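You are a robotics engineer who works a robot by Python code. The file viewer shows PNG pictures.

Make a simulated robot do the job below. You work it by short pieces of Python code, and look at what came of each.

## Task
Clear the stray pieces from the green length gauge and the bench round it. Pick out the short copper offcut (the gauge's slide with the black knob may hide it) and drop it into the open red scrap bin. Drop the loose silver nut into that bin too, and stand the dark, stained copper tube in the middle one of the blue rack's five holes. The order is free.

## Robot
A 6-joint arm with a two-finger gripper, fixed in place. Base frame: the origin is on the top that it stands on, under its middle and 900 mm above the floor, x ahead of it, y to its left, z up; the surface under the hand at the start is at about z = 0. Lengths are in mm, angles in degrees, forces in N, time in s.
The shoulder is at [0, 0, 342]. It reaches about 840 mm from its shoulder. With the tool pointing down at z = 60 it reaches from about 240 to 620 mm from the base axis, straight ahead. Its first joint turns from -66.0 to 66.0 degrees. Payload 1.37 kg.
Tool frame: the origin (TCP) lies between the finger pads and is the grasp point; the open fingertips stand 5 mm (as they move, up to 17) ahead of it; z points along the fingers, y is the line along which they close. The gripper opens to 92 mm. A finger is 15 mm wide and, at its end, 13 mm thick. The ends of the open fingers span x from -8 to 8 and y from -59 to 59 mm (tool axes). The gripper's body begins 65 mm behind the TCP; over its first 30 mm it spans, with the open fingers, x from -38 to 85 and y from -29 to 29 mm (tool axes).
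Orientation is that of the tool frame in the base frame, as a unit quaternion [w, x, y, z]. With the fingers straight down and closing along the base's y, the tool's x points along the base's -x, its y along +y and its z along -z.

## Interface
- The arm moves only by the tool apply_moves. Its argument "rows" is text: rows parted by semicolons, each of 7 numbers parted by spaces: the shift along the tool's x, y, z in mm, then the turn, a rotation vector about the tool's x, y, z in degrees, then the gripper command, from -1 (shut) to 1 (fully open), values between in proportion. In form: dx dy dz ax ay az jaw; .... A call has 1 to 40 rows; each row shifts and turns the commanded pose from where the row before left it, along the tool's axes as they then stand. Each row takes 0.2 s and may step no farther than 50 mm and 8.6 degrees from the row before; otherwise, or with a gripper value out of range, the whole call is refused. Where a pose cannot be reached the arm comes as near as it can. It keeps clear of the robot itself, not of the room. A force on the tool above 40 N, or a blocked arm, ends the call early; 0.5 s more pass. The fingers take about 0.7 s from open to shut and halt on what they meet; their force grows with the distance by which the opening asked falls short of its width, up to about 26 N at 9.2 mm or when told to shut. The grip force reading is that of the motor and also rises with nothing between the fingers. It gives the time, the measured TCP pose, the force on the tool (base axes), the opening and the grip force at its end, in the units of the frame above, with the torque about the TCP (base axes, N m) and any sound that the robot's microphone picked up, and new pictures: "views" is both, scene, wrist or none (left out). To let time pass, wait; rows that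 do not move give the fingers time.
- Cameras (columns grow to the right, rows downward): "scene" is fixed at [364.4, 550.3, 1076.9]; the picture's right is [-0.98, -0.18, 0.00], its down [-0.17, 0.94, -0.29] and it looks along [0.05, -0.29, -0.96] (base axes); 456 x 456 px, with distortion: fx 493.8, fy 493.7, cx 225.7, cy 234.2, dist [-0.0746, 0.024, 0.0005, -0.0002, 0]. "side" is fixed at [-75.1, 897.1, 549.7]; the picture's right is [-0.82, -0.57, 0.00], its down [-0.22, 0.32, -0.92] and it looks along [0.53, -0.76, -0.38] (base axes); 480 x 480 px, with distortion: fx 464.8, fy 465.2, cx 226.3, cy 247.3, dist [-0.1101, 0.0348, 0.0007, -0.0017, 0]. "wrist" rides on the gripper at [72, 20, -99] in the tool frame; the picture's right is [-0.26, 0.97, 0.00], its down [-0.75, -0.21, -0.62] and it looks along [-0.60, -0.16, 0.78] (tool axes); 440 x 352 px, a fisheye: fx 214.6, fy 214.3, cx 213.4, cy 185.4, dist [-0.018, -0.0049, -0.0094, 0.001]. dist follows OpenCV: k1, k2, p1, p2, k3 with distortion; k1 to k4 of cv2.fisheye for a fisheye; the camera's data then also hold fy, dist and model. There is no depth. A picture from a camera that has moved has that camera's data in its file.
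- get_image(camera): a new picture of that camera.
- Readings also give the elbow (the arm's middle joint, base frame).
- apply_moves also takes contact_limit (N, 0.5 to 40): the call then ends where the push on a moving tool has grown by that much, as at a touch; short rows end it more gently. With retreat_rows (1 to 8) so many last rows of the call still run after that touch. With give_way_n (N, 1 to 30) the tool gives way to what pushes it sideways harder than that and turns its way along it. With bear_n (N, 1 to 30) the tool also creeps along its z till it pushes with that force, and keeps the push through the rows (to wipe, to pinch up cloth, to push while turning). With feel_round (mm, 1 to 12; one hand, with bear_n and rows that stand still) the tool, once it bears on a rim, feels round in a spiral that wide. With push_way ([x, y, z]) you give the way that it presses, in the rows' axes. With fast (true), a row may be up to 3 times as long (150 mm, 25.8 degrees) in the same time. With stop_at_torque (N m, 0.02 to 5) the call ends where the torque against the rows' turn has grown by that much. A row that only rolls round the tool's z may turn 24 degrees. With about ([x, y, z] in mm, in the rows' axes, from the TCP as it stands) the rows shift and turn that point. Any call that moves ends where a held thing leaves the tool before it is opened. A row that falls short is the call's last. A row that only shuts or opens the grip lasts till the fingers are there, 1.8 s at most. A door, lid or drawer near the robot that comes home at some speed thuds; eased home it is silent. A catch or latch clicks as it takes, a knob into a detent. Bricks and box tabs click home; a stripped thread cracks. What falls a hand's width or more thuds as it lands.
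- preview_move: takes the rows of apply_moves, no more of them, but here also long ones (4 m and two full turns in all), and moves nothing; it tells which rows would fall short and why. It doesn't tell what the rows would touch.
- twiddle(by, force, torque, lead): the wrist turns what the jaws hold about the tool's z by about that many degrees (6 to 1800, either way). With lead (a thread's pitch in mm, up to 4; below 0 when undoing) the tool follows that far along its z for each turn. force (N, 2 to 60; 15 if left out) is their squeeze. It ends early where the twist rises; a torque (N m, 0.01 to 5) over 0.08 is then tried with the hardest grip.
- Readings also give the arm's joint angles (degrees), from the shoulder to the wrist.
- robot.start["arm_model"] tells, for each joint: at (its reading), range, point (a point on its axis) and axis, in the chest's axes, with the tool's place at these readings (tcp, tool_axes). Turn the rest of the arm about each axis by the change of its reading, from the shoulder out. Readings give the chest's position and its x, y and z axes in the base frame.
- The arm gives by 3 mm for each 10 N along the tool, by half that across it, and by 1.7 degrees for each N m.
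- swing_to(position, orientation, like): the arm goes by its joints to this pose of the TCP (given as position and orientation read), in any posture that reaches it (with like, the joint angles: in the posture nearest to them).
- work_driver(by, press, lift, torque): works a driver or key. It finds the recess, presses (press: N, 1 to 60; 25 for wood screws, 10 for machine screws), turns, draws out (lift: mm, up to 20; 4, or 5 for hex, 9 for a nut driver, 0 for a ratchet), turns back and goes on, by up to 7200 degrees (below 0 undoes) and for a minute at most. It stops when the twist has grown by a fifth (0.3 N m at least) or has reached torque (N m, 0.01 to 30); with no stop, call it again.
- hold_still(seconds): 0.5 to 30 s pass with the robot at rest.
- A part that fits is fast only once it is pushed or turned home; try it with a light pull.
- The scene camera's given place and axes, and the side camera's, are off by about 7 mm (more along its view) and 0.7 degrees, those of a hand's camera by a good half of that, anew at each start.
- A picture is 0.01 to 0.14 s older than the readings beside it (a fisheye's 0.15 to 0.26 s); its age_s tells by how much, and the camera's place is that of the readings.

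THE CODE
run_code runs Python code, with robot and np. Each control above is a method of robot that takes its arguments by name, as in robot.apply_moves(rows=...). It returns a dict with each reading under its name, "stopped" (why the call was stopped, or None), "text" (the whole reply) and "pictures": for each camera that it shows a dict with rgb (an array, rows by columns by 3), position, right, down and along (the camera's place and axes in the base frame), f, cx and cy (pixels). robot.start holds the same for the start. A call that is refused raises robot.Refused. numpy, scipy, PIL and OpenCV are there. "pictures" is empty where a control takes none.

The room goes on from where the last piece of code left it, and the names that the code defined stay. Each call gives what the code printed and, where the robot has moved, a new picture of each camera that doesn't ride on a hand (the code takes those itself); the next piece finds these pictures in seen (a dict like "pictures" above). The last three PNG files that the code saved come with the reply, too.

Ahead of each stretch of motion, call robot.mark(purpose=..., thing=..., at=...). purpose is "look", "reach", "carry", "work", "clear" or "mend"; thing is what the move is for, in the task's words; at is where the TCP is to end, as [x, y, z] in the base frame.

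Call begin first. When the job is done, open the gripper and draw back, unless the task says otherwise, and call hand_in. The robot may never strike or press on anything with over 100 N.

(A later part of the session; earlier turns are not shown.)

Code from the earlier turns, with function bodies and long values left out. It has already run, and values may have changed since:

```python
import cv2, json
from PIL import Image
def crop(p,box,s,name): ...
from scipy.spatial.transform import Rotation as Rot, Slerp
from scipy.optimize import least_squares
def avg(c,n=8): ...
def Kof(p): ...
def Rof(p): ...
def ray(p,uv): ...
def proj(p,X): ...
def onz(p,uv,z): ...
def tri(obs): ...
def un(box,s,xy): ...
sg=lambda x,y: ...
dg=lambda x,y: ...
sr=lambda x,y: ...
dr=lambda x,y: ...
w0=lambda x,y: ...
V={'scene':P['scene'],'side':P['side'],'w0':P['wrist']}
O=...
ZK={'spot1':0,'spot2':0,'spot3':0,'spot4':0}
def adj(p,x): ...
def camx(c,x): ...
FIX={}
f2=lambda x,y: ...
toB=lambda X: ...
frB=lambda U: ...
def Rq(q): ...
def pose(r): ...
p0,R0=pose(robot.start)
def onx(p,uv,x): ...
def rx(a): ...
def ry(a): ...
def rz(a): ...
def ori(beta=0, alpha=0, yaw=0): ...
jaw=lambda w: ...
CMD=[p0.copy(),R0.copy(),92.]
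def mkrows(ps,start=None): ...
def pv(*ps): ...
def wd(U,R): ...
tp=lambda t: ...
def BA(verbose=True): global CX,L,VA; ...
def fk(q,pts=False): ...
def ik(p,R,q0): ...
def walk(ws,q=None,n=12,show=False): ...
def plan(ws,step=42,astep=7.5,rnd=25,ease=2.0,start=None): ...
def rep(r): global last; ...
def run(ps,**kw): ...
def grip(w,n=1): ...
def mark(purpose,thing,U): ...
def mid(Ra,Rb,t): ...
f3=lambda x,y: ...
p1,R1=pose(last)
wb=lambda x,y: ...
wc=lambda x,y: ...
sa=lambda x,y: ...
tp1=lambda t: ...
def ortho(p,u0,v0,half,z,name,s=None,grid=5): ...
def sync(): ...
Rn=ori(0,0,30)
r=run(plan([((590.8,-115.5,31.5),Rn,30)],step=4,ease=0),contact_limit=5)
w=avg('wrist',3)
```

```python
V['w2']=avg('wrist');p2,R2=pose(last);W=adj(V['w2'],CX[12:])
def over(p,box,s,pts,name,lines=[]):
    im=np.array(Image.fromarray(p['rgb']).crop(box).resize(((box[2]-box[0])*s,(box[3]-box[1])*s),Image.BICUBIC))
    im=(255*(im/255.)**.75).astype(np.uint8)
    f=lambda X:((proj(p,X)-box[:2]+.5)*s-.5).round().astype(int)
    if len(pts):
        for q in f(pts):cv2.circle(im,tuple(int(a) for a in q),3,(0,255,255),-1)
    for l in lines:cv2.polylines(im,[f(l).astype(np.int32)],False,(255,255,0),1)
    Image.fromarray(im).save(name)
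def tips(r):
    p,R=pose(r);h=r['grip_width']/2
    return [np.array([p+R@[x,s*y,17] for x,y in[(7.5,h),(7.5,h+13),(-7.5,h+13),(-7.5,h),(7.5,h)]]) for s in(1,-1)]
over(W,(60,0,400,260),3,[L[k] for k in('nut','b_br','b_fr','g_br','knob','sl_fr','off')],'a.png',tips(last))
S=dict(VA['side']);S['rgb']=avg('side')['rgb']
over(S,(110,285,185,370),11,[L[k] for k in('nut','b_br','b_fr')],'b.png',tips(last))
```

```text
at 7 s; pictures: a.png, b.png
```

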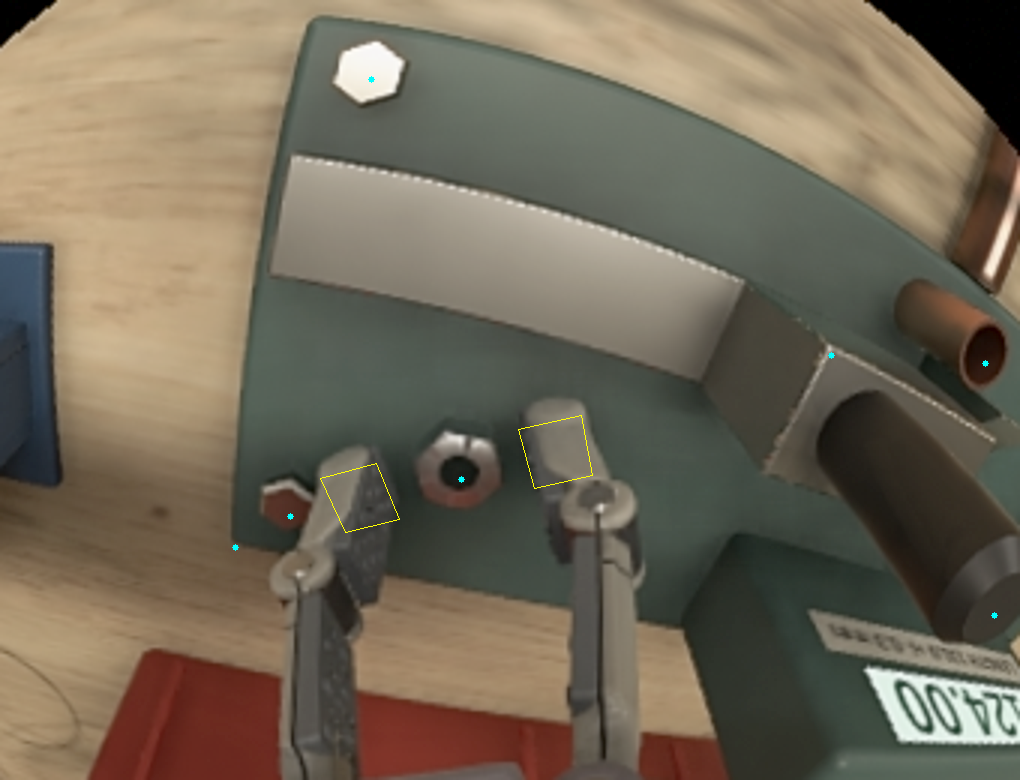

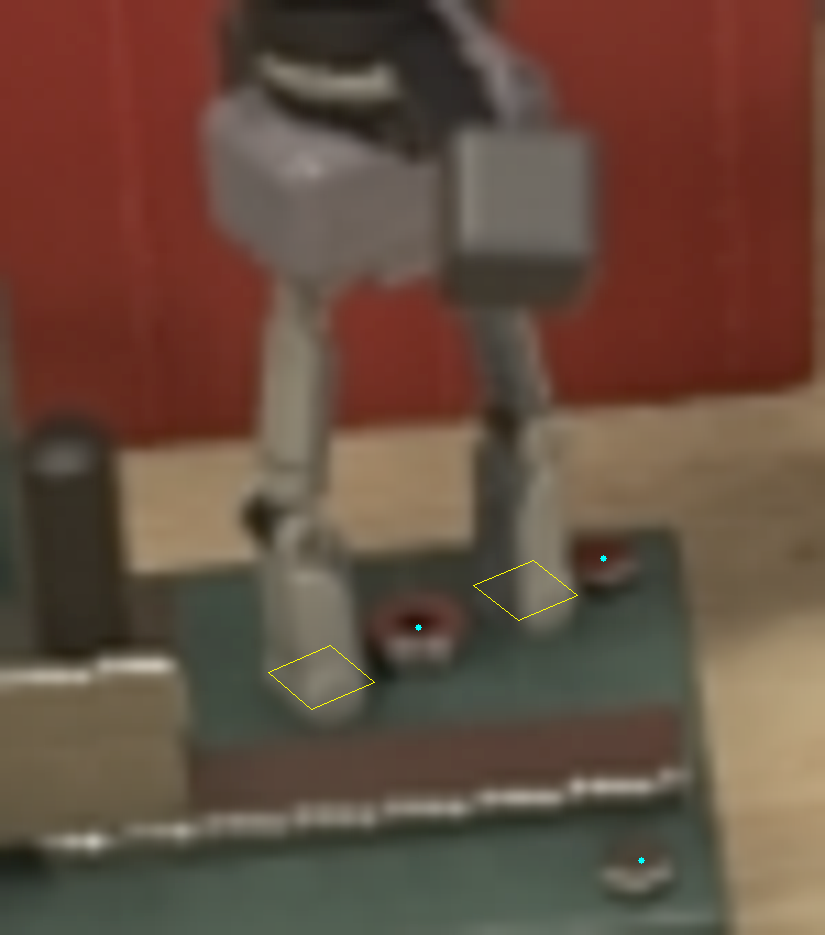

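```python
r=robot.get_image(camera='wrist');print(r['text'],r.keys())
for c,(p,R) in dict(w0=(p0,R0),w1=(p1,R1),w2=(p2,R2)).items(): print((V[c]['position']-p)@R,(R.T@Rof(V[c])).T.round(3).tolist())
w2=lambda x,y:un((60,0),3,(x,y))
for k,xy in dict(nut=(459,472),b_fr=(370,72),b_br=(286,507),sl_fr=(829,344),sl_fl=(996,440),off=(984,355),rk_fl=(52,243),rk_bl=(59,485),spot2=(0,0)).items():
    if k!='spot2':O[k]['w2']=w2(*xy)
BA()
crop(V['w2'],(140,115,290,225),7,'a.png')
crop(S,(125,325,175,360),20,'b.png')
```

```text
taken dict_keys(['stopped', 'text', 'taken', 'pictures'])
[ 72.86  19.45 -98.38] [[-0.262, 0.965, -0.003], [-0.753, -0.206, -0.625], [-0.604, -0.162, 0.78]]
[ 72.38  19.43 -97.55] [[-0.263, 0.965, -0.003], [-0.753, -0.207, -0.625], [-0.604, -0.162, 0.781]]
[ 74.52  20.18 -96.38] [[-0.262, 0.965, 0.001], [-0.754, -0.204, -0.624], [-0.602, -0.164, 0.781]]
[[15.27  3.98  4.35 -0.69  0.34 -0.21]
 [-1.71 -0.42  8.45  0.17  0.41  0.07]
 [ 1.27  5.51  1.84 -0.71 -0.05  0.3 ]
 [ 0.13 -0.57  0.1   0.01  0.02  0.18]
 [-0.24 -0.   -0.13  0.   -0.04 -0.04]
 [ 0.1   0.89  0.03 -0.04  0.01 -0.03]] 51.39992989773815
h1 [ 297.3 -119.9   49.9] {'scene': 0.1, 'side': 0.2, 'w0': 0.2, 'w1': 0.2}
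h2 [ 339.4 -119.5   49.6] {'scene': 0.1, 'side': 0.1, 'w0': 0.4, 'w1': 0.3}
h3 [ 381.4 -118.8   49.7] {'scene': 0.4, 'side': 0.2, 'w0': 0.4, 'w1': 0.5}
t4 [ 423.2 -120.4  135.4] {'scene': 0.3, 'side': 0.5, 'w0': 0.2, 'w1': 0.3}
t5 [ 464.8 -119.9  135.7] {'scene': 0.1, 'side': 0.4, 'w0': 0.2, 'w1': 0.1}
rk_fl [485.2 -86.    2.3] {'scene': 0.3, 'side': 0.1, 'w0': 1.0, 'w1': 0.6, 'w2': 0.4}
rk_fr [277.2 -87.2   2.8] {'scene': 0.3, 'side': 0.2, 'w0': 0.3, 'w1': 0.4}
rk_bl [ 485.5 -154.     4.5] {'scene': 0.2, 'side': 0.2, 'w0': 0.4, 'w1': 0.1, 'w2': 0.0}
spot1 [389.  -69.5   0. ] {'scene': 0.1, 'side': 0.1, 'w0': 0.2, 'w1': 0.1}
spot2 [ 385.8 -192.    -0.2] {'scene': 0.1, 'w0': 0.2}
spot3 [620.3  17.3   0.5] {'scene': 0.3, 'side': 0.2}
spot4 [615.6  76.6   0.2] {'scene': 0.2, 'side': 0.2}
nut [ 590.4 -115.5   21.3] {'scene': 0.1, 'side': 0.0, 'w0': 0.2, 'w1': 0.3, 'w2': 0.3}
b_br [ 555.2 -135.6   18.6] {'scene': 0.1, 'side': 0.4, 'w0': 0.3, 'w2': 0.1}
b_fr [555.6 -41.5  18.7] {'scene': 0.1, 'side': 0.3, 'w0': 0.1, 'w1': 0.1, 'w2': 0.0}
b_fl [818.2 -41.4  19.7] {'scene': 0.1, 'side': 0.1}
g_fr [541.7 -31.8  11. ] {'scene': 0.5, 'side': 0.2, 'w0': 0.7, 'w1': 0.0}
g_br [ 541.2 -155.    10.8] {'scene': 0.2, 'side': 0.2, 'w0': 0.9}
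g_fl [827.1 -30.5  14. ] {'scene': 0.1, 'side': 0.1}
off [680.3 -45.9  40.2] {'scene': 0.3, 'side': 0.5, 'w1': 0.2, 'w2': 0.1}
knob [645.4 -70.1  94.7] {'scene': 0.4, 'side': 0.4, 'w1': 0.2}
tube_f [701.1  99.8   8.6] {'scene': 0.2, 'side': 0.1, 'w0': 0.7}
disp_br [ 662.5 -147.    85. ] {'scene': 0.5, 'side': 0.7, 'w1': 0.3}
disp_bl [ 778.1 -147.1   84.5] {'scene': 0.0, 'side': 0.1, 'w0': 0.1}
sl_fl [677.  -58.2  56.5] {'scene': 0.2, 'side': 0.3, 'w1': 0.1, 'w2': 0.1}
sl_fr [630.9 -58.4  55.5] {'scene': 0.5, 'side': 0.4, 'w1': 0.0, 'w2': 0.0}
v_fr [689.4 -54.1  45. ] {'scene': 0.2, 'side': 0.3, 'w1': 0.0}
v_fl [704.1 -53.7  46.2] {'scene': 0.4, 'side': 0.2, 'w1': 0.2}
spot5 [500.8  39.8  -0.2] {'scene': 0.3, 'w0': 0.1, 'w1': 0.2}
spot6 [464.7  78.3  -0.6] {'scene': 0.5, 'side': 0.3, 'w0': 0.3}
spot7 [275.8  78.3  -0.2] {'scene': 0.1, 'side': 0.1}
bin_fr [ 504.6 -213.8  124.2] {'scene': 0.8, 'side': 0.2, 'w0': 1.2}
bin_br [ 503.2 -359.8  123.5] {'scene': 0.2, 'side': 0.2}
bin_bl [ 734.  -356.4  127.1] {'scene': 0.2, 'side': 0.3}
bin_fl [ 733.6 -212.7  123.3] {'scene': 0.1, 'side': 0.1}
cap [ 529.5 -408.8  223.8] {'scene': 0.2, 'side': 0.3, 'w0': 1.3}
cloth [ 160.5 -245.5    3.2] {'scene': 0.3, 'side': 0.2, 'w0': 0.2}
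fL1 [ 133.5 -275.1  521.6] {'w0': 0.2}
fL2 [ 144.4 -285.6  521.6] {'w0': 0.1}
fR1 [ 200.3 -209.4  521.7] {'w0': 0.2}
fRs [ 210.9 -208.4  521. ] {'side': 0.1}
fLs [ 138.2 -281.4  520.8] {'side': 0.2}
g1 [ 570.1 -103.9   69.8] {'w1': 0.0, 'side': 0.5}
g2 [ 607.5 -103.9   69.7] {'w1': 0.1, 'side': 0.8}
k1 [ 560.9 -102.9  107.2] {'w1': 0.1, 'side': 0.3}
k2 [ 617.  -101.9  107.8] {'w1': 0.1, 'side': 0.3}
at 7 s; pictures: a.png, b.png
```

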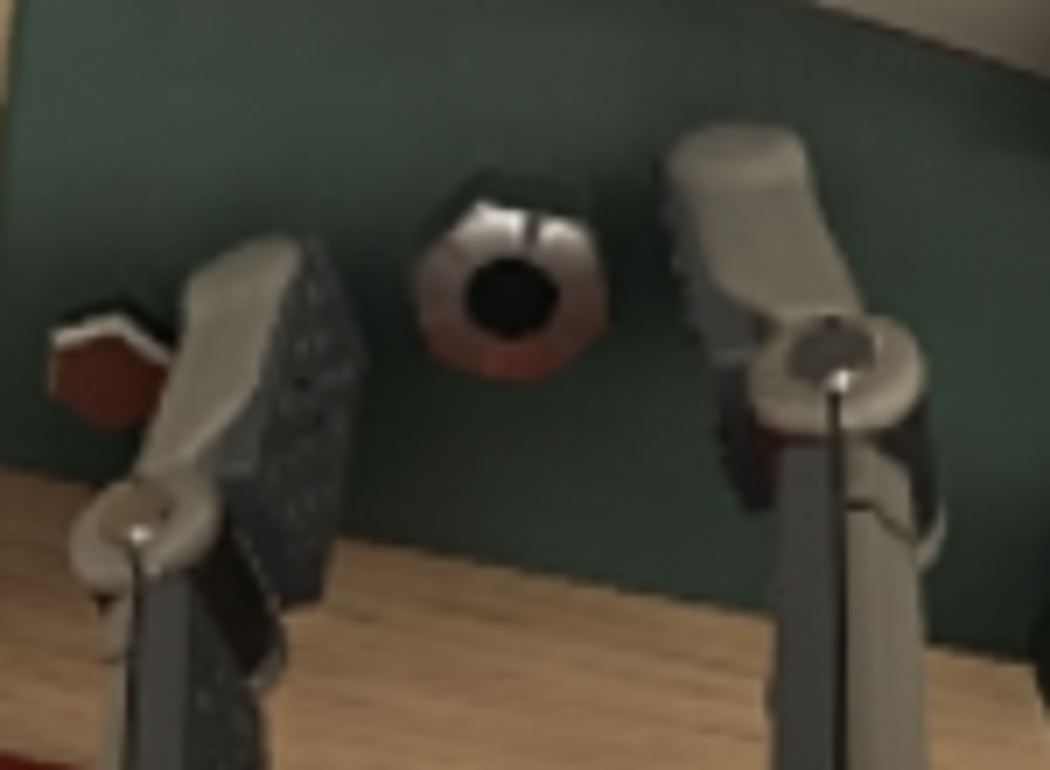

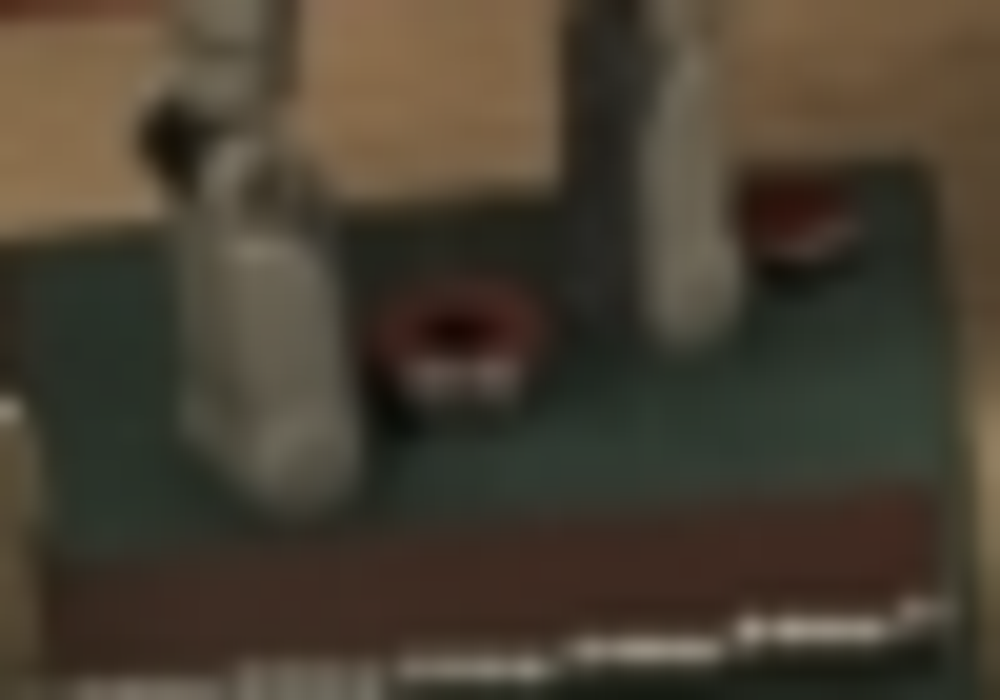

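```python
RC=R0.T@Rof(V['w0']);PC=np.array([72.4,19.6,-98.5])
def now(w=None):
    w=w or robot.get_image(camera='wrist')['pictures']['wrist']
    R=Rot.from_matrix(Rof(w)@RC.T).as_matrix();return w['position']-R@PC,R
def sync(): CMD[0]=now()[0];print('now',toB(CMD[0]))
sync()
run([(frB((590.4,-115.5,32.3)),CMD[1],26)])
grip(0)
sync()
crop(avg('wrist',3),(140,115,290,225),7,'a.png')
```

```text
now [ 588.78 -113.94   34.38]
U [ 590.9 -116.7   35.6] cmd [ 590.4 -115.5   32.3] rot err [ 0.13  0.1  -0.  ] F [-2.9  1.8  4.2] w 26.2 0.5 J [-33.9, 80.1, 0.0, 46.6, 0.0, 53.3, 48.7] stopped None
   joints allow a turn about the tool's z of: [120.0, -220.0]
U [ 591.3 -117.    35.9] cmd [ 590.4 -115.5   32.3] rot err [ 0.11 -0.01 -0.  ] F [-0.4 -0.7  5.8] w 16.1 26.5 J [-33.9, 80.1, 0.0, 46.5, -0.1, 53.3, 48.7] stopped None
   mean force: [-0.64, -0.87, 5.32]
   joints allow a turn about the tool's z of: [120.0, -220.0]
now [ 590.77 -115.93   35.36]
at 9 s; pictures: scene, side, a.png
```

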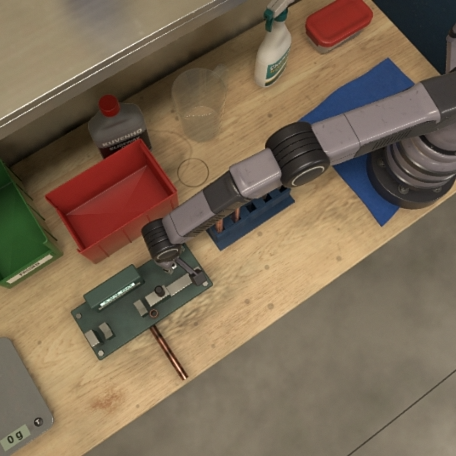

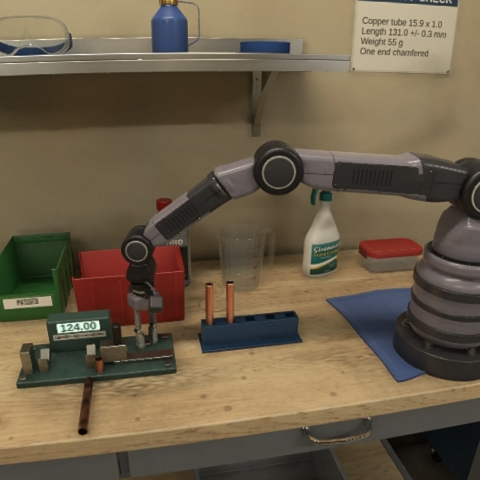

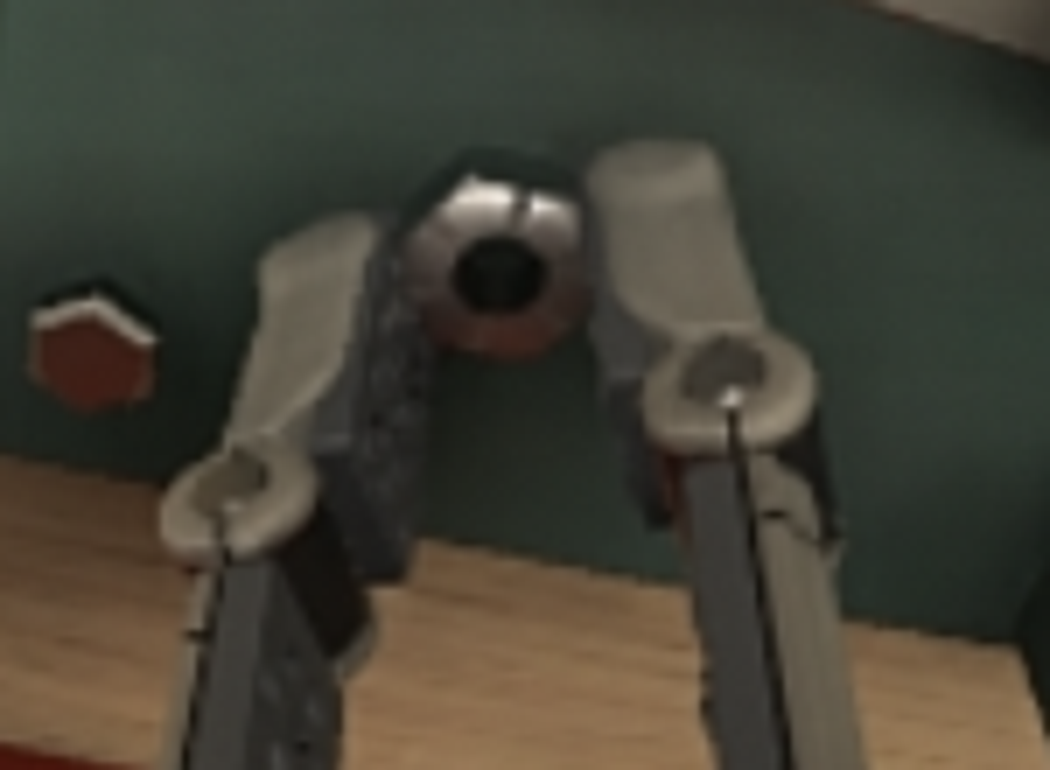

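```python
Rb=ori(14,0,10);print(wd((590,-283,75),Rb),wd((590,-283,180),Rb))
mark('carry','loose silver nut',(590,-283,75))
ps=plan([((588,-118,185),mid(Rn,Rb,.4),0),((585,-283,185),Rb,0),((590,-283,75),Rb,0)],step=36,rnd=28)
print([toB(p).round().tolist() for p,_,_ in ps])
run(ps)
V['w3']=avg('wrist',4);crop(V.pop('w3'),(0,0,440,352),2,'a.png')
```

```text
622.3300111340279 617.849084037974
[[591.0, -116.0, 47.0], [590.0, -116.0, 76.0], [589.0, -117.0, 111.0], [589.0, -118.0, 144.0], [588.0, -126.0, 171.0], [587.0, -149.0, 183.0], [587.0, -181.0, 185.0], [586.0, -215.0, 185.0], [586.0, -248.0, 183.0], [586.0, -272.0, 174.0], [587.0, -282.0, 149.0], [588.0, -283.0, 116.0], [589.0, -283.0, 87.0], [590.0, -283.0, 75.0]]
U [ 586.3 -200.1  184.3] cmd [ 590. -283.   75.] rot err [ 4.55  0.93 -5.86] F [-0.1  0.1  0.3] w 0.0 20.1 J [-24.4, 62.2, 0.0, 56.4, 6.7, 53.8, 49.8] stopped stopped in row 8: the held thing left the tool; the commanded pose is now the measured one
   joints allow a turn about the tool's z of: [120.0, -220.0]
   heard: thud
   stopped in row 8: the held thing left the tool; the commanded pose is now the measured one
at 11 s; pictures: scene, side, a.png
```

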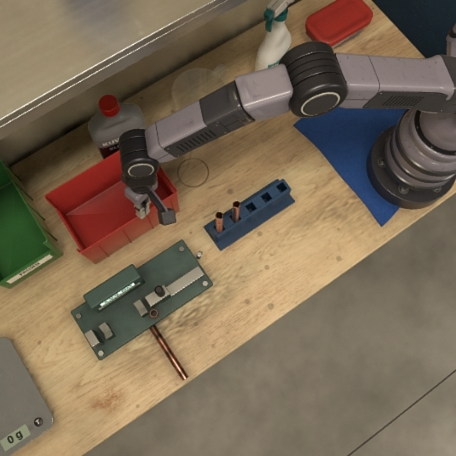

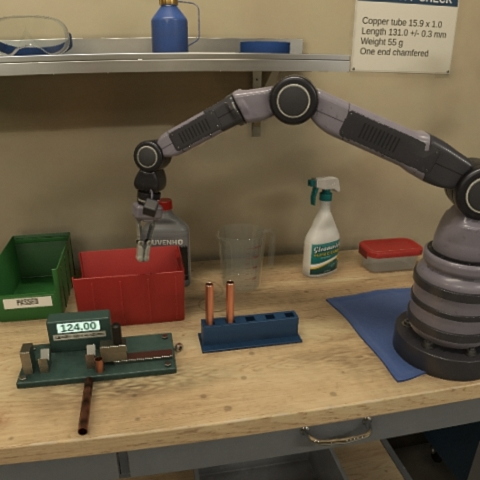

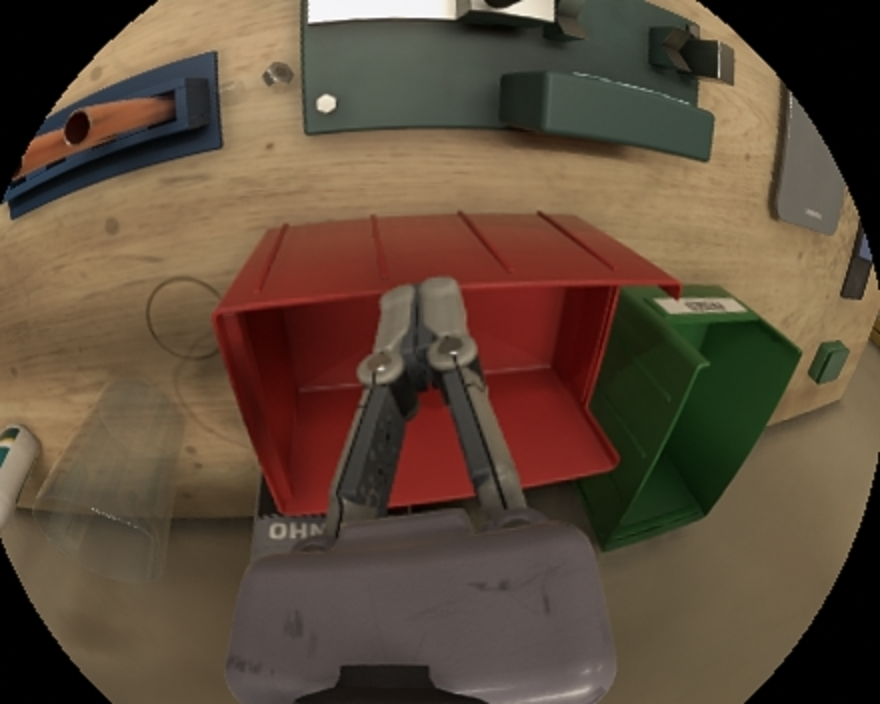

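```python
V['w3']=avg('wrist');p3,R3=now(V['w3']);print(toB(p3),toB(pose(last)[0]))
S3=avg('side');C3=avg('scene')
crop(V['w3'],(95,0,195,85),10,'a.png')
crop(S3,(125,195,215,375),6,'b.png')
crop(V['w3'],(165,125,255,225),10,'c.png')
```

```text
[ 586.15 -200.02  183.41] [ 586.33 -200.11  184.3 ]
at 11 s; pictures: a.png, b.png, c.png
```

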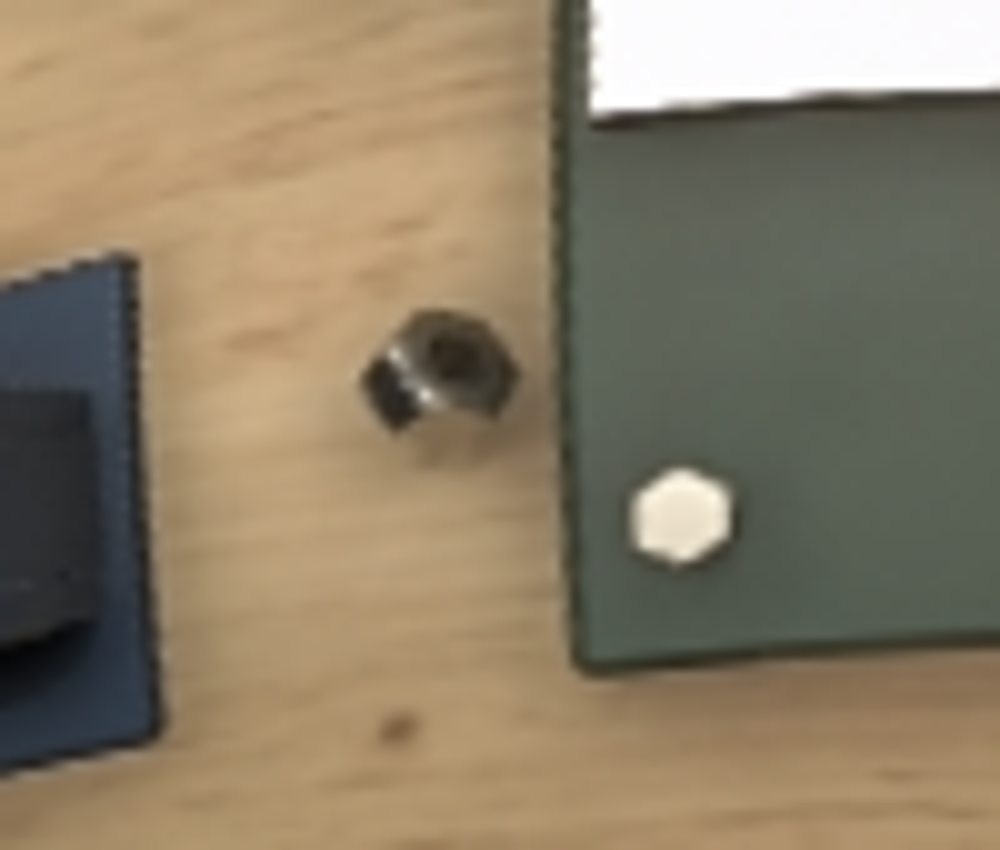

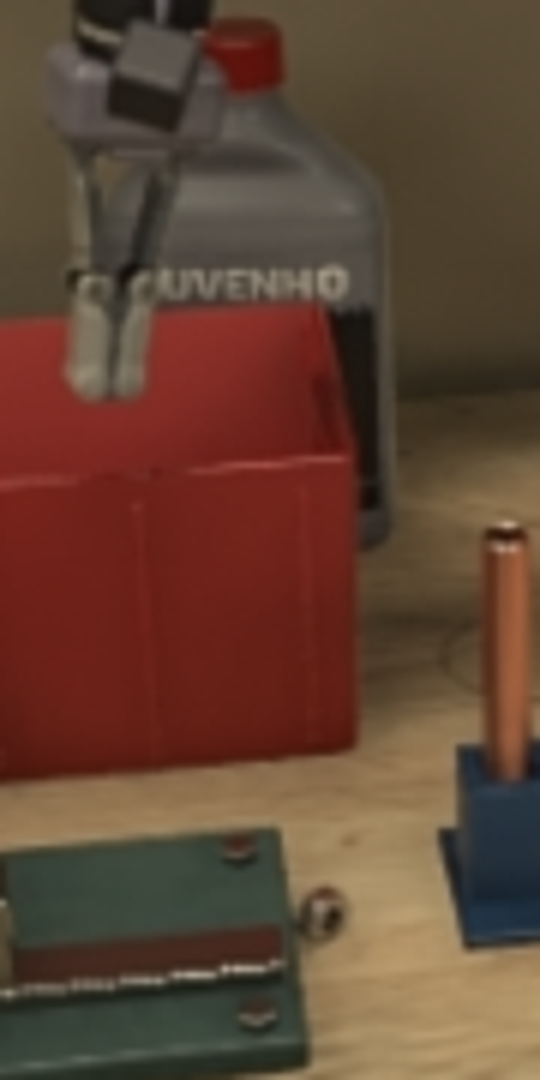

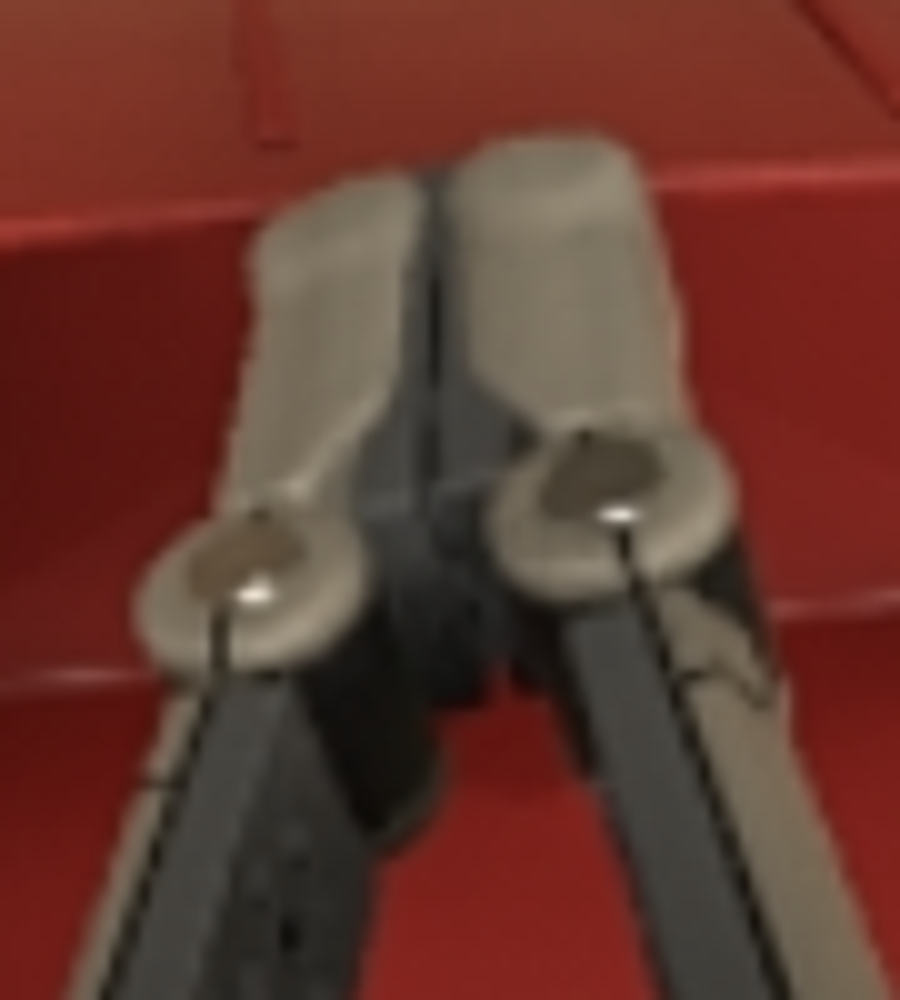

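```python
wa=lambda x,y:un((95,0),10,(x,y));sb=lambda x,y:un((125,195),6,(x,y));wf=lambda x,y:un((165,125),10,(x,y))
O['b_br']['w3']=wa(680,516);O['g_br']['w3']=wa(574,677);O['rk_fl']['w3']=wa(134,253);O['rk_bl']['w3']=wa(160,741)
O['spot8']={'w3':wa(397,728),'side':sb(351,839),'w2':w2(160,511),'scene':sg(785,76)};ZK['spot8']=0
O['spot2']['w3']=f2(111.5,226);O['t5']['w3']=f2(77,128);O['bin_fr']['w3']=f2(214,314);O['disp_br']['w3']=f2(538,137)
O['nut2']={'w3':wa(440,385),'side':sb(323,912),'scene':(199.3,254.3)}
O['k3']={'w3':wf(245,555),'side':sb(147,289)};O['k4']={'w3':wf(601,474),'side':sb(94,291)};O['g3']={'w3':wf(433,165),'side':sb(110,399)}
def BA(verbose=True):
    global CX,L,VA,ZB
    ks=list(O); X0=[FIX[k][0] if k in FIX else tri([(V[c],uv) for c,uv in O[k].items()])[0] for k in ks]
    ws=[c for c in V if c.startswith('w')]
    n0=19+6*len(ws)
    def cams(x):
        C={c:adj(V[c],camx(c,x)) for c in V}
        for i,c in enumerate(ws): C[c]=adj(C[c],x[18+6*i:24+6*i])
        return C
    idx={c:[i for i,k in enumerate(ks) if c in O[k]] for c in V}
    uvs={c:np.array([O[ks[i]][c] for i in idx[c]]) for c in V}
    def res(x):
        C=cams(x);r=[x[0:6]/[7,7,10,.6,.6,.6],x[6:12]/[7,7,10,.6,.6,.6],x[12:18]/[4,4,6,.35,.35,.35],[x[n0-1]/5]]
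        for i,c in enumerate(ws): r.append(x[18+6*i:24+6*i]/([2,2,2,.3,.3,.3] if c=='w0' else [.7,.7,.7,.12,.12,.12]))
        XX=x[n0:].reshape(-1,3)
        for c in V:
            if idx[c]: r.append(((proj(C[c],XX[idx[c]])-uvs[c])/.4).ravel())
        for i,k in enumerate(ks):
            if k in ZK: r.append([(XX[i,2]-ZK[k]-x[n0-1])/.7])
            if k in FIX:
                c=FIXC[k];A=adj(V[c],x[12:18]);Y=C[c]['position']+Rof(C[c])@(Rof(A).T@(FIX[k][0]-A['position']))
                r.append((XX[i]-Y)/FIX[k][1])
        return np.concatenate(r)
    s=least_squares(res,np.r_[np.zeros(n0),np.ravel(X0)],loss='soft_l1')
    CX=s.x[:18];VA=cams(s.x);L={k:s.x[n0+3*i:n0+3+3*i] for i,k in enumerate(ks)};ZB=s.x[n0-1]
    print(s.x[:n0-1].reshape(-1,6),'bench z',ZB,s.cost)
    if verbose:
        for k in ks: print(k,toB(L[k]).round(1),{c:round(float(np.linalg.norm(proj(VA[c],L[k])[0]-uv)),1) for c,uv in O[k].items()})
FIXC={}
for k,c,t,sg_ in [('fL1','w0',[7.5,-46.1,5],.5),('fL2','w0',[-7.5,-46.1,5],.5),('fR1','w0',[7.5,46.1,5],.5),('fRs','w0',[0,55,5],1.5),('fLs','w0',[0,-48,5],1.5),('g1','w1',[7.5,-18.55,16.5],.7),('g2','w1',[7.5,18.55,16.5],.7)]:
    p,R=now(V[c]);FIX[k]=(p+R@t,sg_);FIXC[k]=c
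BA()
for k in('g3','k3','k4'):print(k,(L[k]-p3)@R3)
```

```text
[[12.79  1.06  4.15 -0.85  0.52 -0.3 ]
 [-1.7  -1.83  7.96  0.01  0.43 -0.09]
 [ 1.07  4.84  2.53 -0.47 -0.03  0.16]
 [-0.06  0.64  0.58 -0.03 -0.03  0.33]
 [-0.61  0.01  0.09 -0.04 -0.11 -0.02]
 [-0.04  0.58  0.1  -0.   -0.02 -0.01]
 [ 0.43 -0.58 -0.13  0.02  0.1   0.02]] bench z -1.0572461371008846 76.90013536648615
h1 [ 296.4 -119.6   48.8] {'scene': 0.1, 'side': 0.2, 'w0': 0.1, 'w1': 0.2}
h2 [ 338.5 -119.2   48.4] {'scene': 0.1, 'side': 0.1, 'w0': 0.3, 'w1': 0.3}
h3 [ 380.7 -118.5   48.4] {'scene': 0.4, 'side': 0.1, 'w0': 0.4, 'w1': 0.5}
t4 [ 422.5 -120.4  134.1] {'scene': 0.3, 'side': 0.5, 'w0': 0.3, 'w1': 0.3}
t5 [ 464.  -119.8  134.5] {'scene': 0.1, 'side': 0.3, 'w0': 0.2, 'w1': 0.3, 'w3': 0.3}
rk_fl [484.6 -85.1   1.3] {'scene': 0.4, 'side': 0.2, 'w0': 1.0, 'w1': 0.7, 'w2': 0.3, 'w3': 0.3}
rk_fr [276.2 -86.7   1.8] {'scene': 0.3, 'side': 0.2, 'w0': 0.3, 'w1': 0.4}
rk_bl [ 484.6 -153.8    2.6] {'scene': 0.3, 'side': 0.1, 'w0': 0.4, 'w1': 0.2, 'w2': 0.0, 'w3': 0.2}
spot1 [388.1 -68.9  -1.1] {'scene': 0.0, 'side': 0.1, 'w0': 0.2, 'w1': 0.1}
spot2 [ 385.1 -191.4   -1.2] {'scene': 0.1, 'w0': 0.2, 'w3': 0.0}
spot3 [619.6  18.2  -0.9] {'scene': 0.2, 'side': 0.2}
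spot4 [614.9  77.5  -1. ] {'scene': 0.2, 'side': 0.1}
nut [ 589.8 -114.8   19.6] {'scene': 0.0, 'side': 0.1, 'w0': 0.2, 'w1': 0.3, 'w2': 0.2}
b_br [ 554.8 -134.3   17.9] {'scene': 0.2, 'side': 0.3, 'w0': 0.6, 'w2': 0.2, 'w3': 0.3}
b_fr [554.8 -40.9  17.4] {'scene': 0.1, 'side': 0.4, 'w0': 0.2, 'w1': 0.2, 'w2': 0.0}
b_fl [818.  -40.8  17.5] {'scene': 0.1, 'side': 0.1}
g_fr [540.9 -31.1   9.8] {'scene': 0.5, 'side': 0.2, 'w0': 0.7, 'w1': 0.1}
g_br [ 540.5 -153.8    9.5] {'scene': 0.4, 'side': 0.2, 'w0': 0.8, 'w3': 0.2}
g_fl [826.8 -29.8  11.9] {'scene': 0.0, 'side': 0.0}
off [679.8 -45.2  38.6] {'scene': 0.2, 'side': 0.5, 'w1': 0.2, 'w2': 0.1}
knob [645.  -69.7  93. ] {'scene': 0.4, 'side': 0.4, 'w1': 0.2}
tube_f [700.5 100.7   7.2] {'scene': 0.2, 'side': 0.0, 'w0': 0.6}
disp_br [ 662.1 -150.    79.3] {'scene': 0.7, 'side': 0.5, 'w1': 2.7, 'w3': 1.6}
disp_bl [ 777.9 -146.9   82.2] {'scene': 0.0, 'side': 0.1, 'w0': 0.1}
sl_fl [676.6 -57.6  54.9] {'scene': 0.3, 'side': 0.3, 'w1': 0.1, 'w2': 0.1}
sl_fr [630.3 -57.8  54. ] {'scene': 0.5, 'side': 0.4, 'w1': 0.1, 'w2': 0.0}
v_fr [689.  -53.4  43.4] {'scene': 0.2, 'side': 0.3, 'w1': 0.0}
v_fl [703.7 -53.   44.5] {'scene': 0.3, 'side': 0.2, 'w1': 0.2}
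spot5 [499.9  40.6  -1.1] {'scene': 0.3, 'w0': 0.1, 'w1': 0.2}
spot6 [463.8  79.1  -1.3] {'scene': 0.5, 'side': 0.4, 'w0': 0.2}
spot7 [274.5  78.8  -1. ] {'scene': 0.1, 'side': 0.1}
bin_fr [ 504.6 -215.5  121.6] {'scene': 0.2, 'side': 0.4, 'w0': 1.8, 'w3': 0.2}
bin_br [ 502.8 -360.1  121.2] {'scene': 0.2, 'side': 0.2}
bin_bl [ 734.  -356.7  124.2] {'scene': 0.2, 'side': 0.3}
bin_fl [ 733.5 -212.9  120.8] {'scene': 0.2, 'side': 0.2}
cap [ 529.4 -409.5  221.5] {'scene': 0.1, 'side': 0.3, 'w0': 1.4}
cloth [ 159.6 -245.     2.1] {'scene': 0.3, 'side': 0.2, 'w0': 0.2}
fL1 [ 133.5 -275.5  521.3] {'w0': 0.2}
fL2 [ 144.3 -285.9  521.3] {'w0': 0.1}
fR1 [ 200.  -210.2  521.5] {'w0': 0.2}
fRs [ 211.2 -209.2  520.5] {'side': 0.1}
fLs [ 138.5 -282.   520.1] {'side': 0.2}
g1 [ 569.5 -103.4   68.5] {'w1': 0.1, 'side': 0.7}
g2 [ 606.8 -103.2   68.7] {'w1': 0.1, 'side': 1.0}
k1 [ 560.3 -102.5  105.8] {'w1': 0.0, 'side': 0.1}
k2 [ 616.5 -101.8  105.9] {'w1': 0.1, 'side': 0.3}
spot8 [ 515.7 -158.4   -0.9] {'w3': 0.2, 'side': 0.4, 'w2': 0.1, 'scene': 0.3}
nut2 [ 524.7 -111.6    1.5] {'w3': 0.4, 'side': 2.2, 'scene': 3.4}
k3 [ 573.4 -194.1  199.1] {'w3': 0.0, 'side': 0.2}
k4 [ 590.4 -189.6  201.3] {'w3': 0.0, 'side': 0.0}
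g3 [ 588.1 -191.8  161. ] {'w3': 0.0, 'side': 0.2}
g3 [ 7.43  0.44 22.71]
k3 [  9.17  -7.9  -17.21]
k4 [  8.78   9.8  -16.58]
at 11 s; pictures: none, as the robot has not moved
```

```python
FIX={}
for k in('fL1','fL2','fR1','fRs','fLs','disp_br'):O.pop(k)
del O['nut2']['scene']
w2b=lambda x,y:un((140,115),7,(x,y));s2b=lambda x,y:un((125,325),20,(x,y))
O['k5']={'w2':w2b(832,348),'side':s2b(256,185)}
BA()
for c,ks in dict(w1=('g1','g2','k1','k2'),w2=('k5',),w3=('g3','k3','k4')).items():
    p,R=now(V[c])
    for k in ks:print(k,(L[k]-p)@R)
crop(C3,(180,238,220,272),24,'a.png');crop(S3,(160,330,205,365),22,'b.png')
ortho(VA['w3'],525,-112,22,17,'c.png')
```

```text
[[14.42  2.26  5.13 -0.74  0.47 -0.37]
 [ 0.23 -1.81  9.19 -0.05  0.38 -0.13]
 [-0.35  4.18  3.74 -0.61 -0.01  0.14]
 [-0.55  0.87 -1.74  0.01 -0.09  0.27]
 [-0.29  0.09  0.11 -0.03 -0.02 -0.05]
 [ 0.09  0.33 -0.14  0.01  0.01 -0.03]
 [ 0.25 -0.48  0.25 -0.01  0.03  0.07]] bench z -2.773258598962771 46.22901045508538
h1 [ 294.8 -120.7   47.2] {'scene': 0.1, 'side': 0.2, 'w0': 0.2, 'w1': 0.2}
h2 [ 336.9 -120.2   46.8] {'scene': 0.1, 'side': 0.1, 'w0': 0.3, 'w1': 0.2}
h3 [ 379.1 -119.4   46.8] {'scene': 0.4, 'side': 0.1, 'w0': 0.4, 'w1': 0.5}
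t4 [ 421.2 -121.   132.9] {'scene': 0.3, 'side': 0.4, 'w0': 0.3, 'w1': 0.2}
t5 [ 462.8 -120.5  133.1] {'scene': 0.0, 'side': 0.2, 'w0': 0.2, 'w1': 0.2, 'w3': 0.1}
rk_fl [483.1 -86.   -0.7] {'scene': 0.4, 'side': 0.2, 'w0': 1.0, 'w1': 0.7, 'w2': 0.3, 'w3': 0.2}
rk_fr [274.4 -87.9   0. ] {'scene': 0.3, 'side': 0.2, 'w0': 0.3, 'w1': 0.4}
rk_bl [ 483.1 -154.9    0.8] {'scene': 0.4, 'side': 0.1, 'w0': 0.5, 'w1': 0.1, 'w2': 0.0, 'w3': 0.3}
spot1 [386.5 -69.8  -2.8] {'scene': 0.1, 'side': 0.1, 'w0': 0.2, 'w1': 0.0}
spot2 [ 383.5 -192.6   -2.9] {'scene': 0.2, 'w0': 0.2, 'w3': 0.0}
spot3 [618.2  17.7  -2.5] {'scene': 0.3, 'side': 0.2}
spot4 [613.4  77.   -2.6] {'scene': 0.2, 'side': 0.2}
nut [ 588.7 -115.6   17.9] {'scene': 0.1, 'side': 0.2, 'w0': 0.2, 'w1': 0.3, 'w2': 0.3}
b_br [ 553.5 -135.5   15.9] {'scene': 0.0, 'side': 0.3, 'w0': 0.5, 'w2': 0.1, 'w3': 0.2}
b_fr [553.6 -41.4  15.8] {'scene': 0.0, 'side': 0.3, 'w0': 0.1, 'w1': 0.2, 'w2': 0.0}
b_fl [816.6 -40.9  16.1] {'scene': 0.1, 'side': 0.1}
g_fr [539.6 -31.6   8.1] {'scene': 0.5, 'side': 0.2, 'w0': 0.7, 'w1': 0.0}
g_br [ 539.1 -155.     7.4] {'scene': 0.3, 'side': 0.2, 'w0': 0.7, 'w3': 0.1}
g_fl [825.5 -29.9  10.4] {'scene': 0.0, 'side': 0.0}
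off [678.6 -45.5  37.3] {'scene': 0.2, 'side': 0.3, 'w1': 0.1, 'w2': 0.0}
knob [643.8 -69.9  92. ] {'scene': 0.5, 'side': 0.6, 'w1': 0.2}
tube_f [698.9 100.4   5.8] {'scene': 0.2, 'side': 0.0, 'w0': 0.5}
disp_bl [ 776.8 -147.2   80.7] {'scene': 0.0, 'side': 0.1, 'w0': 0.3}
sl_fl [675.4 -57.8  53.6] {'scene': 0.3, 'side': 0.4, 'w1': 0.2, 'w2': 0.1}
sl_fr [629.2 -58.1  52.6] {'scene': 0.4, 'side': 0.6, 'w1': 0.0, 'w2': 0.0}
v_fr [687.8 -53.7  42.1] {'scene': 0.2, 'side': 0.4, 'w1': 0.1}
v_fl [702.4 -53.2  43.3] {'scene': 0.3, 'side': 0.4, 'w1': 0.2}
spot5 [498.4  40.   -2.9] {'scene': 0.3, 'w0': 0.1, 'w1': 0.2}
spot6 [462.1  78.5  -3. ] {'scene': 0.4, 'side': 0.3, 'w0': 0.3}
spot7 [272.7  77.8  -2.7] {'scene': 0.1, 'side': 0.1}
bin_fr [ 503.1 -216.3  120.1] {'scene': 0.2, 'side': 0.4, 'w0': 1.7, 'w3': 0.2}
bin_br [ 501.7 -361.4  119.1] {'scene': 0.2, 'side': 0.2}
bin_bl [ 733.2 -357.5  122.3] {'scene': 0.2, 'side': 0.2}
bin_fl [ 732.4 -213.2  119.2] {'scene': 0.1, 'side': 0.1}
cap [ 528.4 -410.4  219.8] {'scene': 0.2, 'side': 0.2, 'w0': 1.0}
cloth [ 157.6 -246.9   -0.2] {'scene': 0.3, 'side': 0.2, 'w0': 0.2}
g1 [ 567.8 -104.9   65. ] {'w1': 0.0, 'side': 0.1}
g2 [ 605.8 -105.1   64.2] {'w1': 0.1, 'side': 0.3}
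k1 [ 559.  -103.2  104.1] {'w1': 0.0, 'side': 0.2}
k2 [ 615.5 -102.2  104.5] {'w1': 0.0, 'side': 0.2}
spot8 [ 514.3 -159.6   -2.7] {'w3': 0.1, 'side': 0.4, 'w2': 0.1, 'scene': 0.1}
nut2 [ 523.4 -113.4   -0.6] {'w3': 0.3, 'side': 2.1}
k3 [ 572.  -194.8  197.4] {'w3': 0.0, 'side': 0.1}
k4 [ 589.  -190.4  199.6] {'w3': 0.0, 'side': 0.1}
g3 [ 586.7 -192.8  159.3] {'w3': 0.0, 'side': 0.1}
k5 [605.3 -94.5  50.6] {'w2': 0.1, 'side': 0.7}
g1 [  6.63 -20.91  21.51]
g2 [ 6.39 17.13 22.2 ]
k1 [  8.48 -29.82 -17.6 ]
k2 [  9.45  26.68 -18.12]
k5 [  8.54  24.06 -16.26]
g3 [ 6.93 -1.45 24.2 ]
k3 [  8.87  -9.71 -15.86]
k4 [  8.44   7.98 -15.17]
at 11 s; pictures: a.png, b.png, c.png
```

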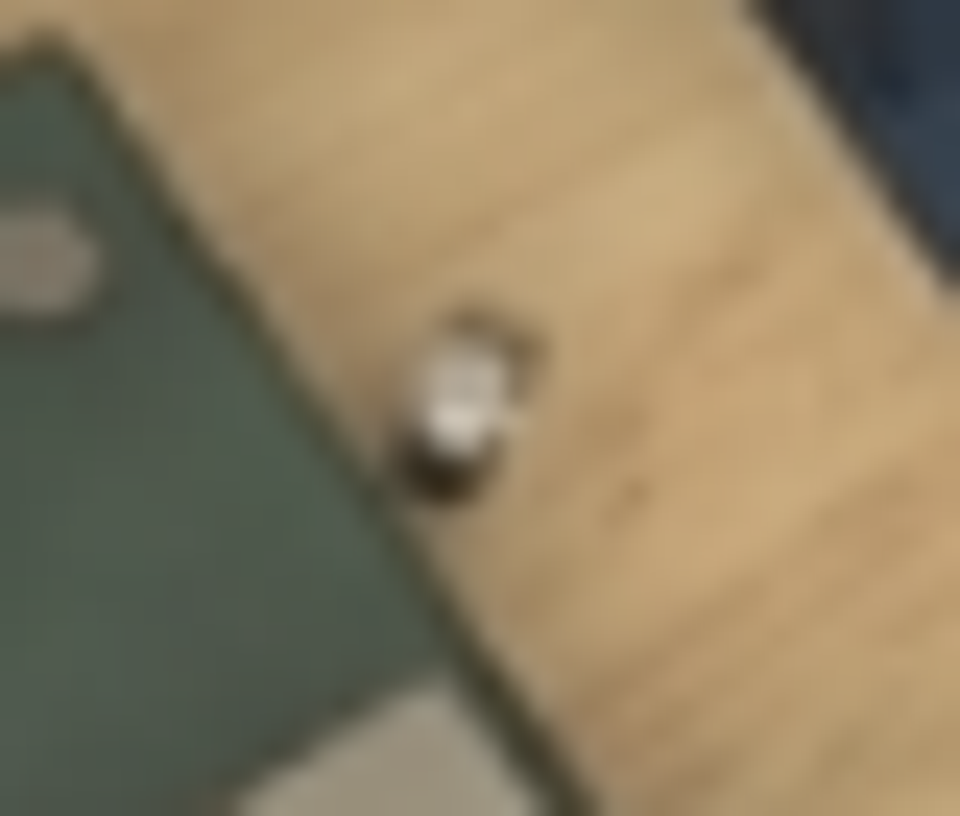

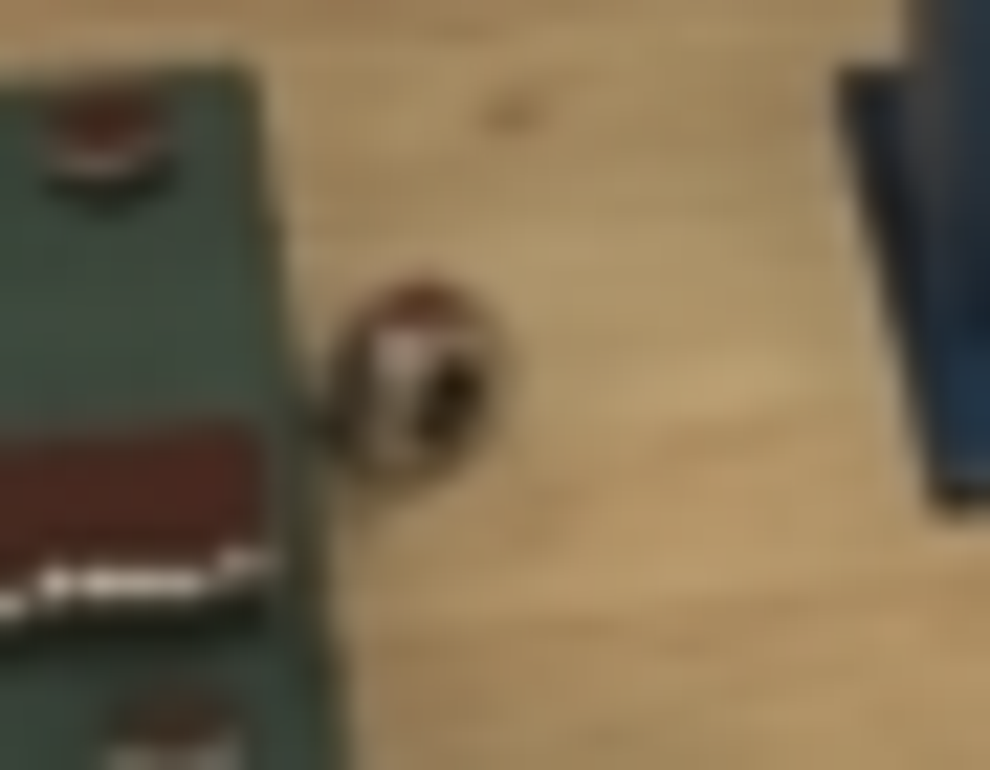

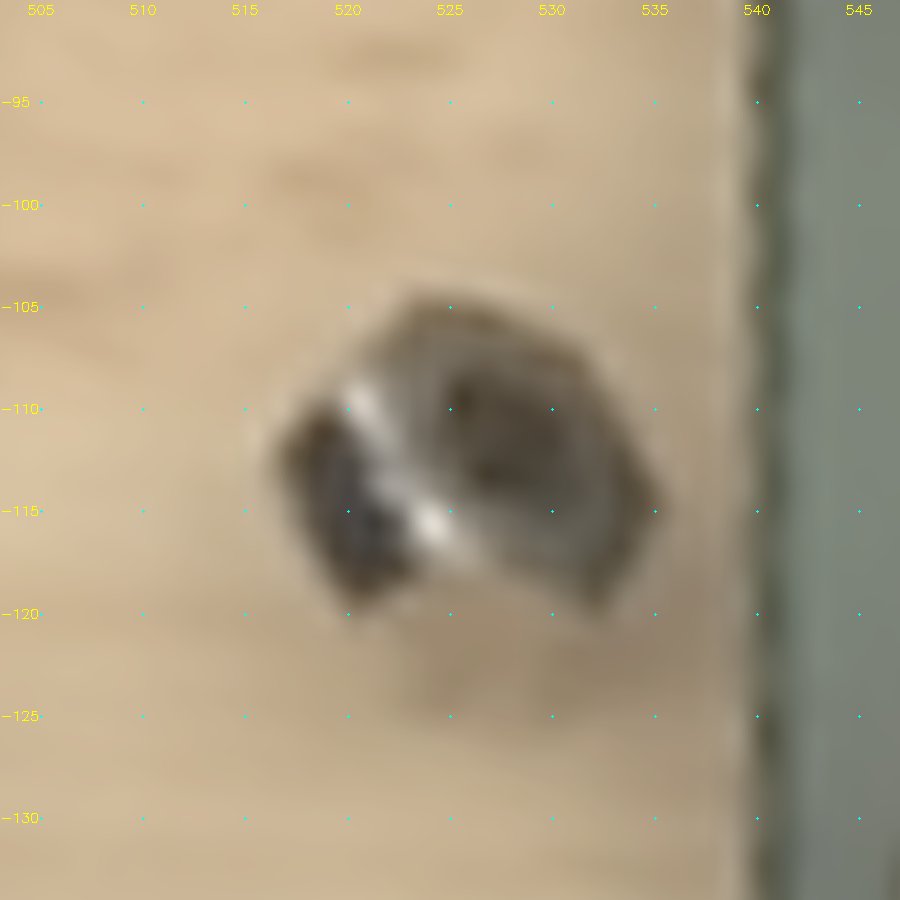

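```python
mark('mend','loose silver nut',toB(p3))
rep(robot.hold_still(seconds=1))
old=V['w3'];V['w3']=avg('wrist');p3,R3=now(V['w3']);print(toB(p3),V['w3']['age_s'])
S3=avg('side');C3=avg('scene')
crop(V['w3'],(0,0,440,352),3,'a.png')
crop(S3,(125,195,215,375),6,'b.png')
crop(V['w3'],(95,0,195,85),10,'c.png')
```

```text
U [ 586.3 -200.2  184.3] cmd [ 586.3 -200.1  184.3] rot err [-0.03 -0.11 -0.01] F [ 1.1  0.4 -0.5] w 0.0 20.4 J [-24.4, 62.2, 0.0, 56.3, 6.6, 53.8, 49.9] stopped None
   mean force: [0.35, -0.06, 0.02]
[ 586.19 -200.16  183.65] 0.179
at 12 s; pictures: scene, side, a.png, b.png, c.png
```

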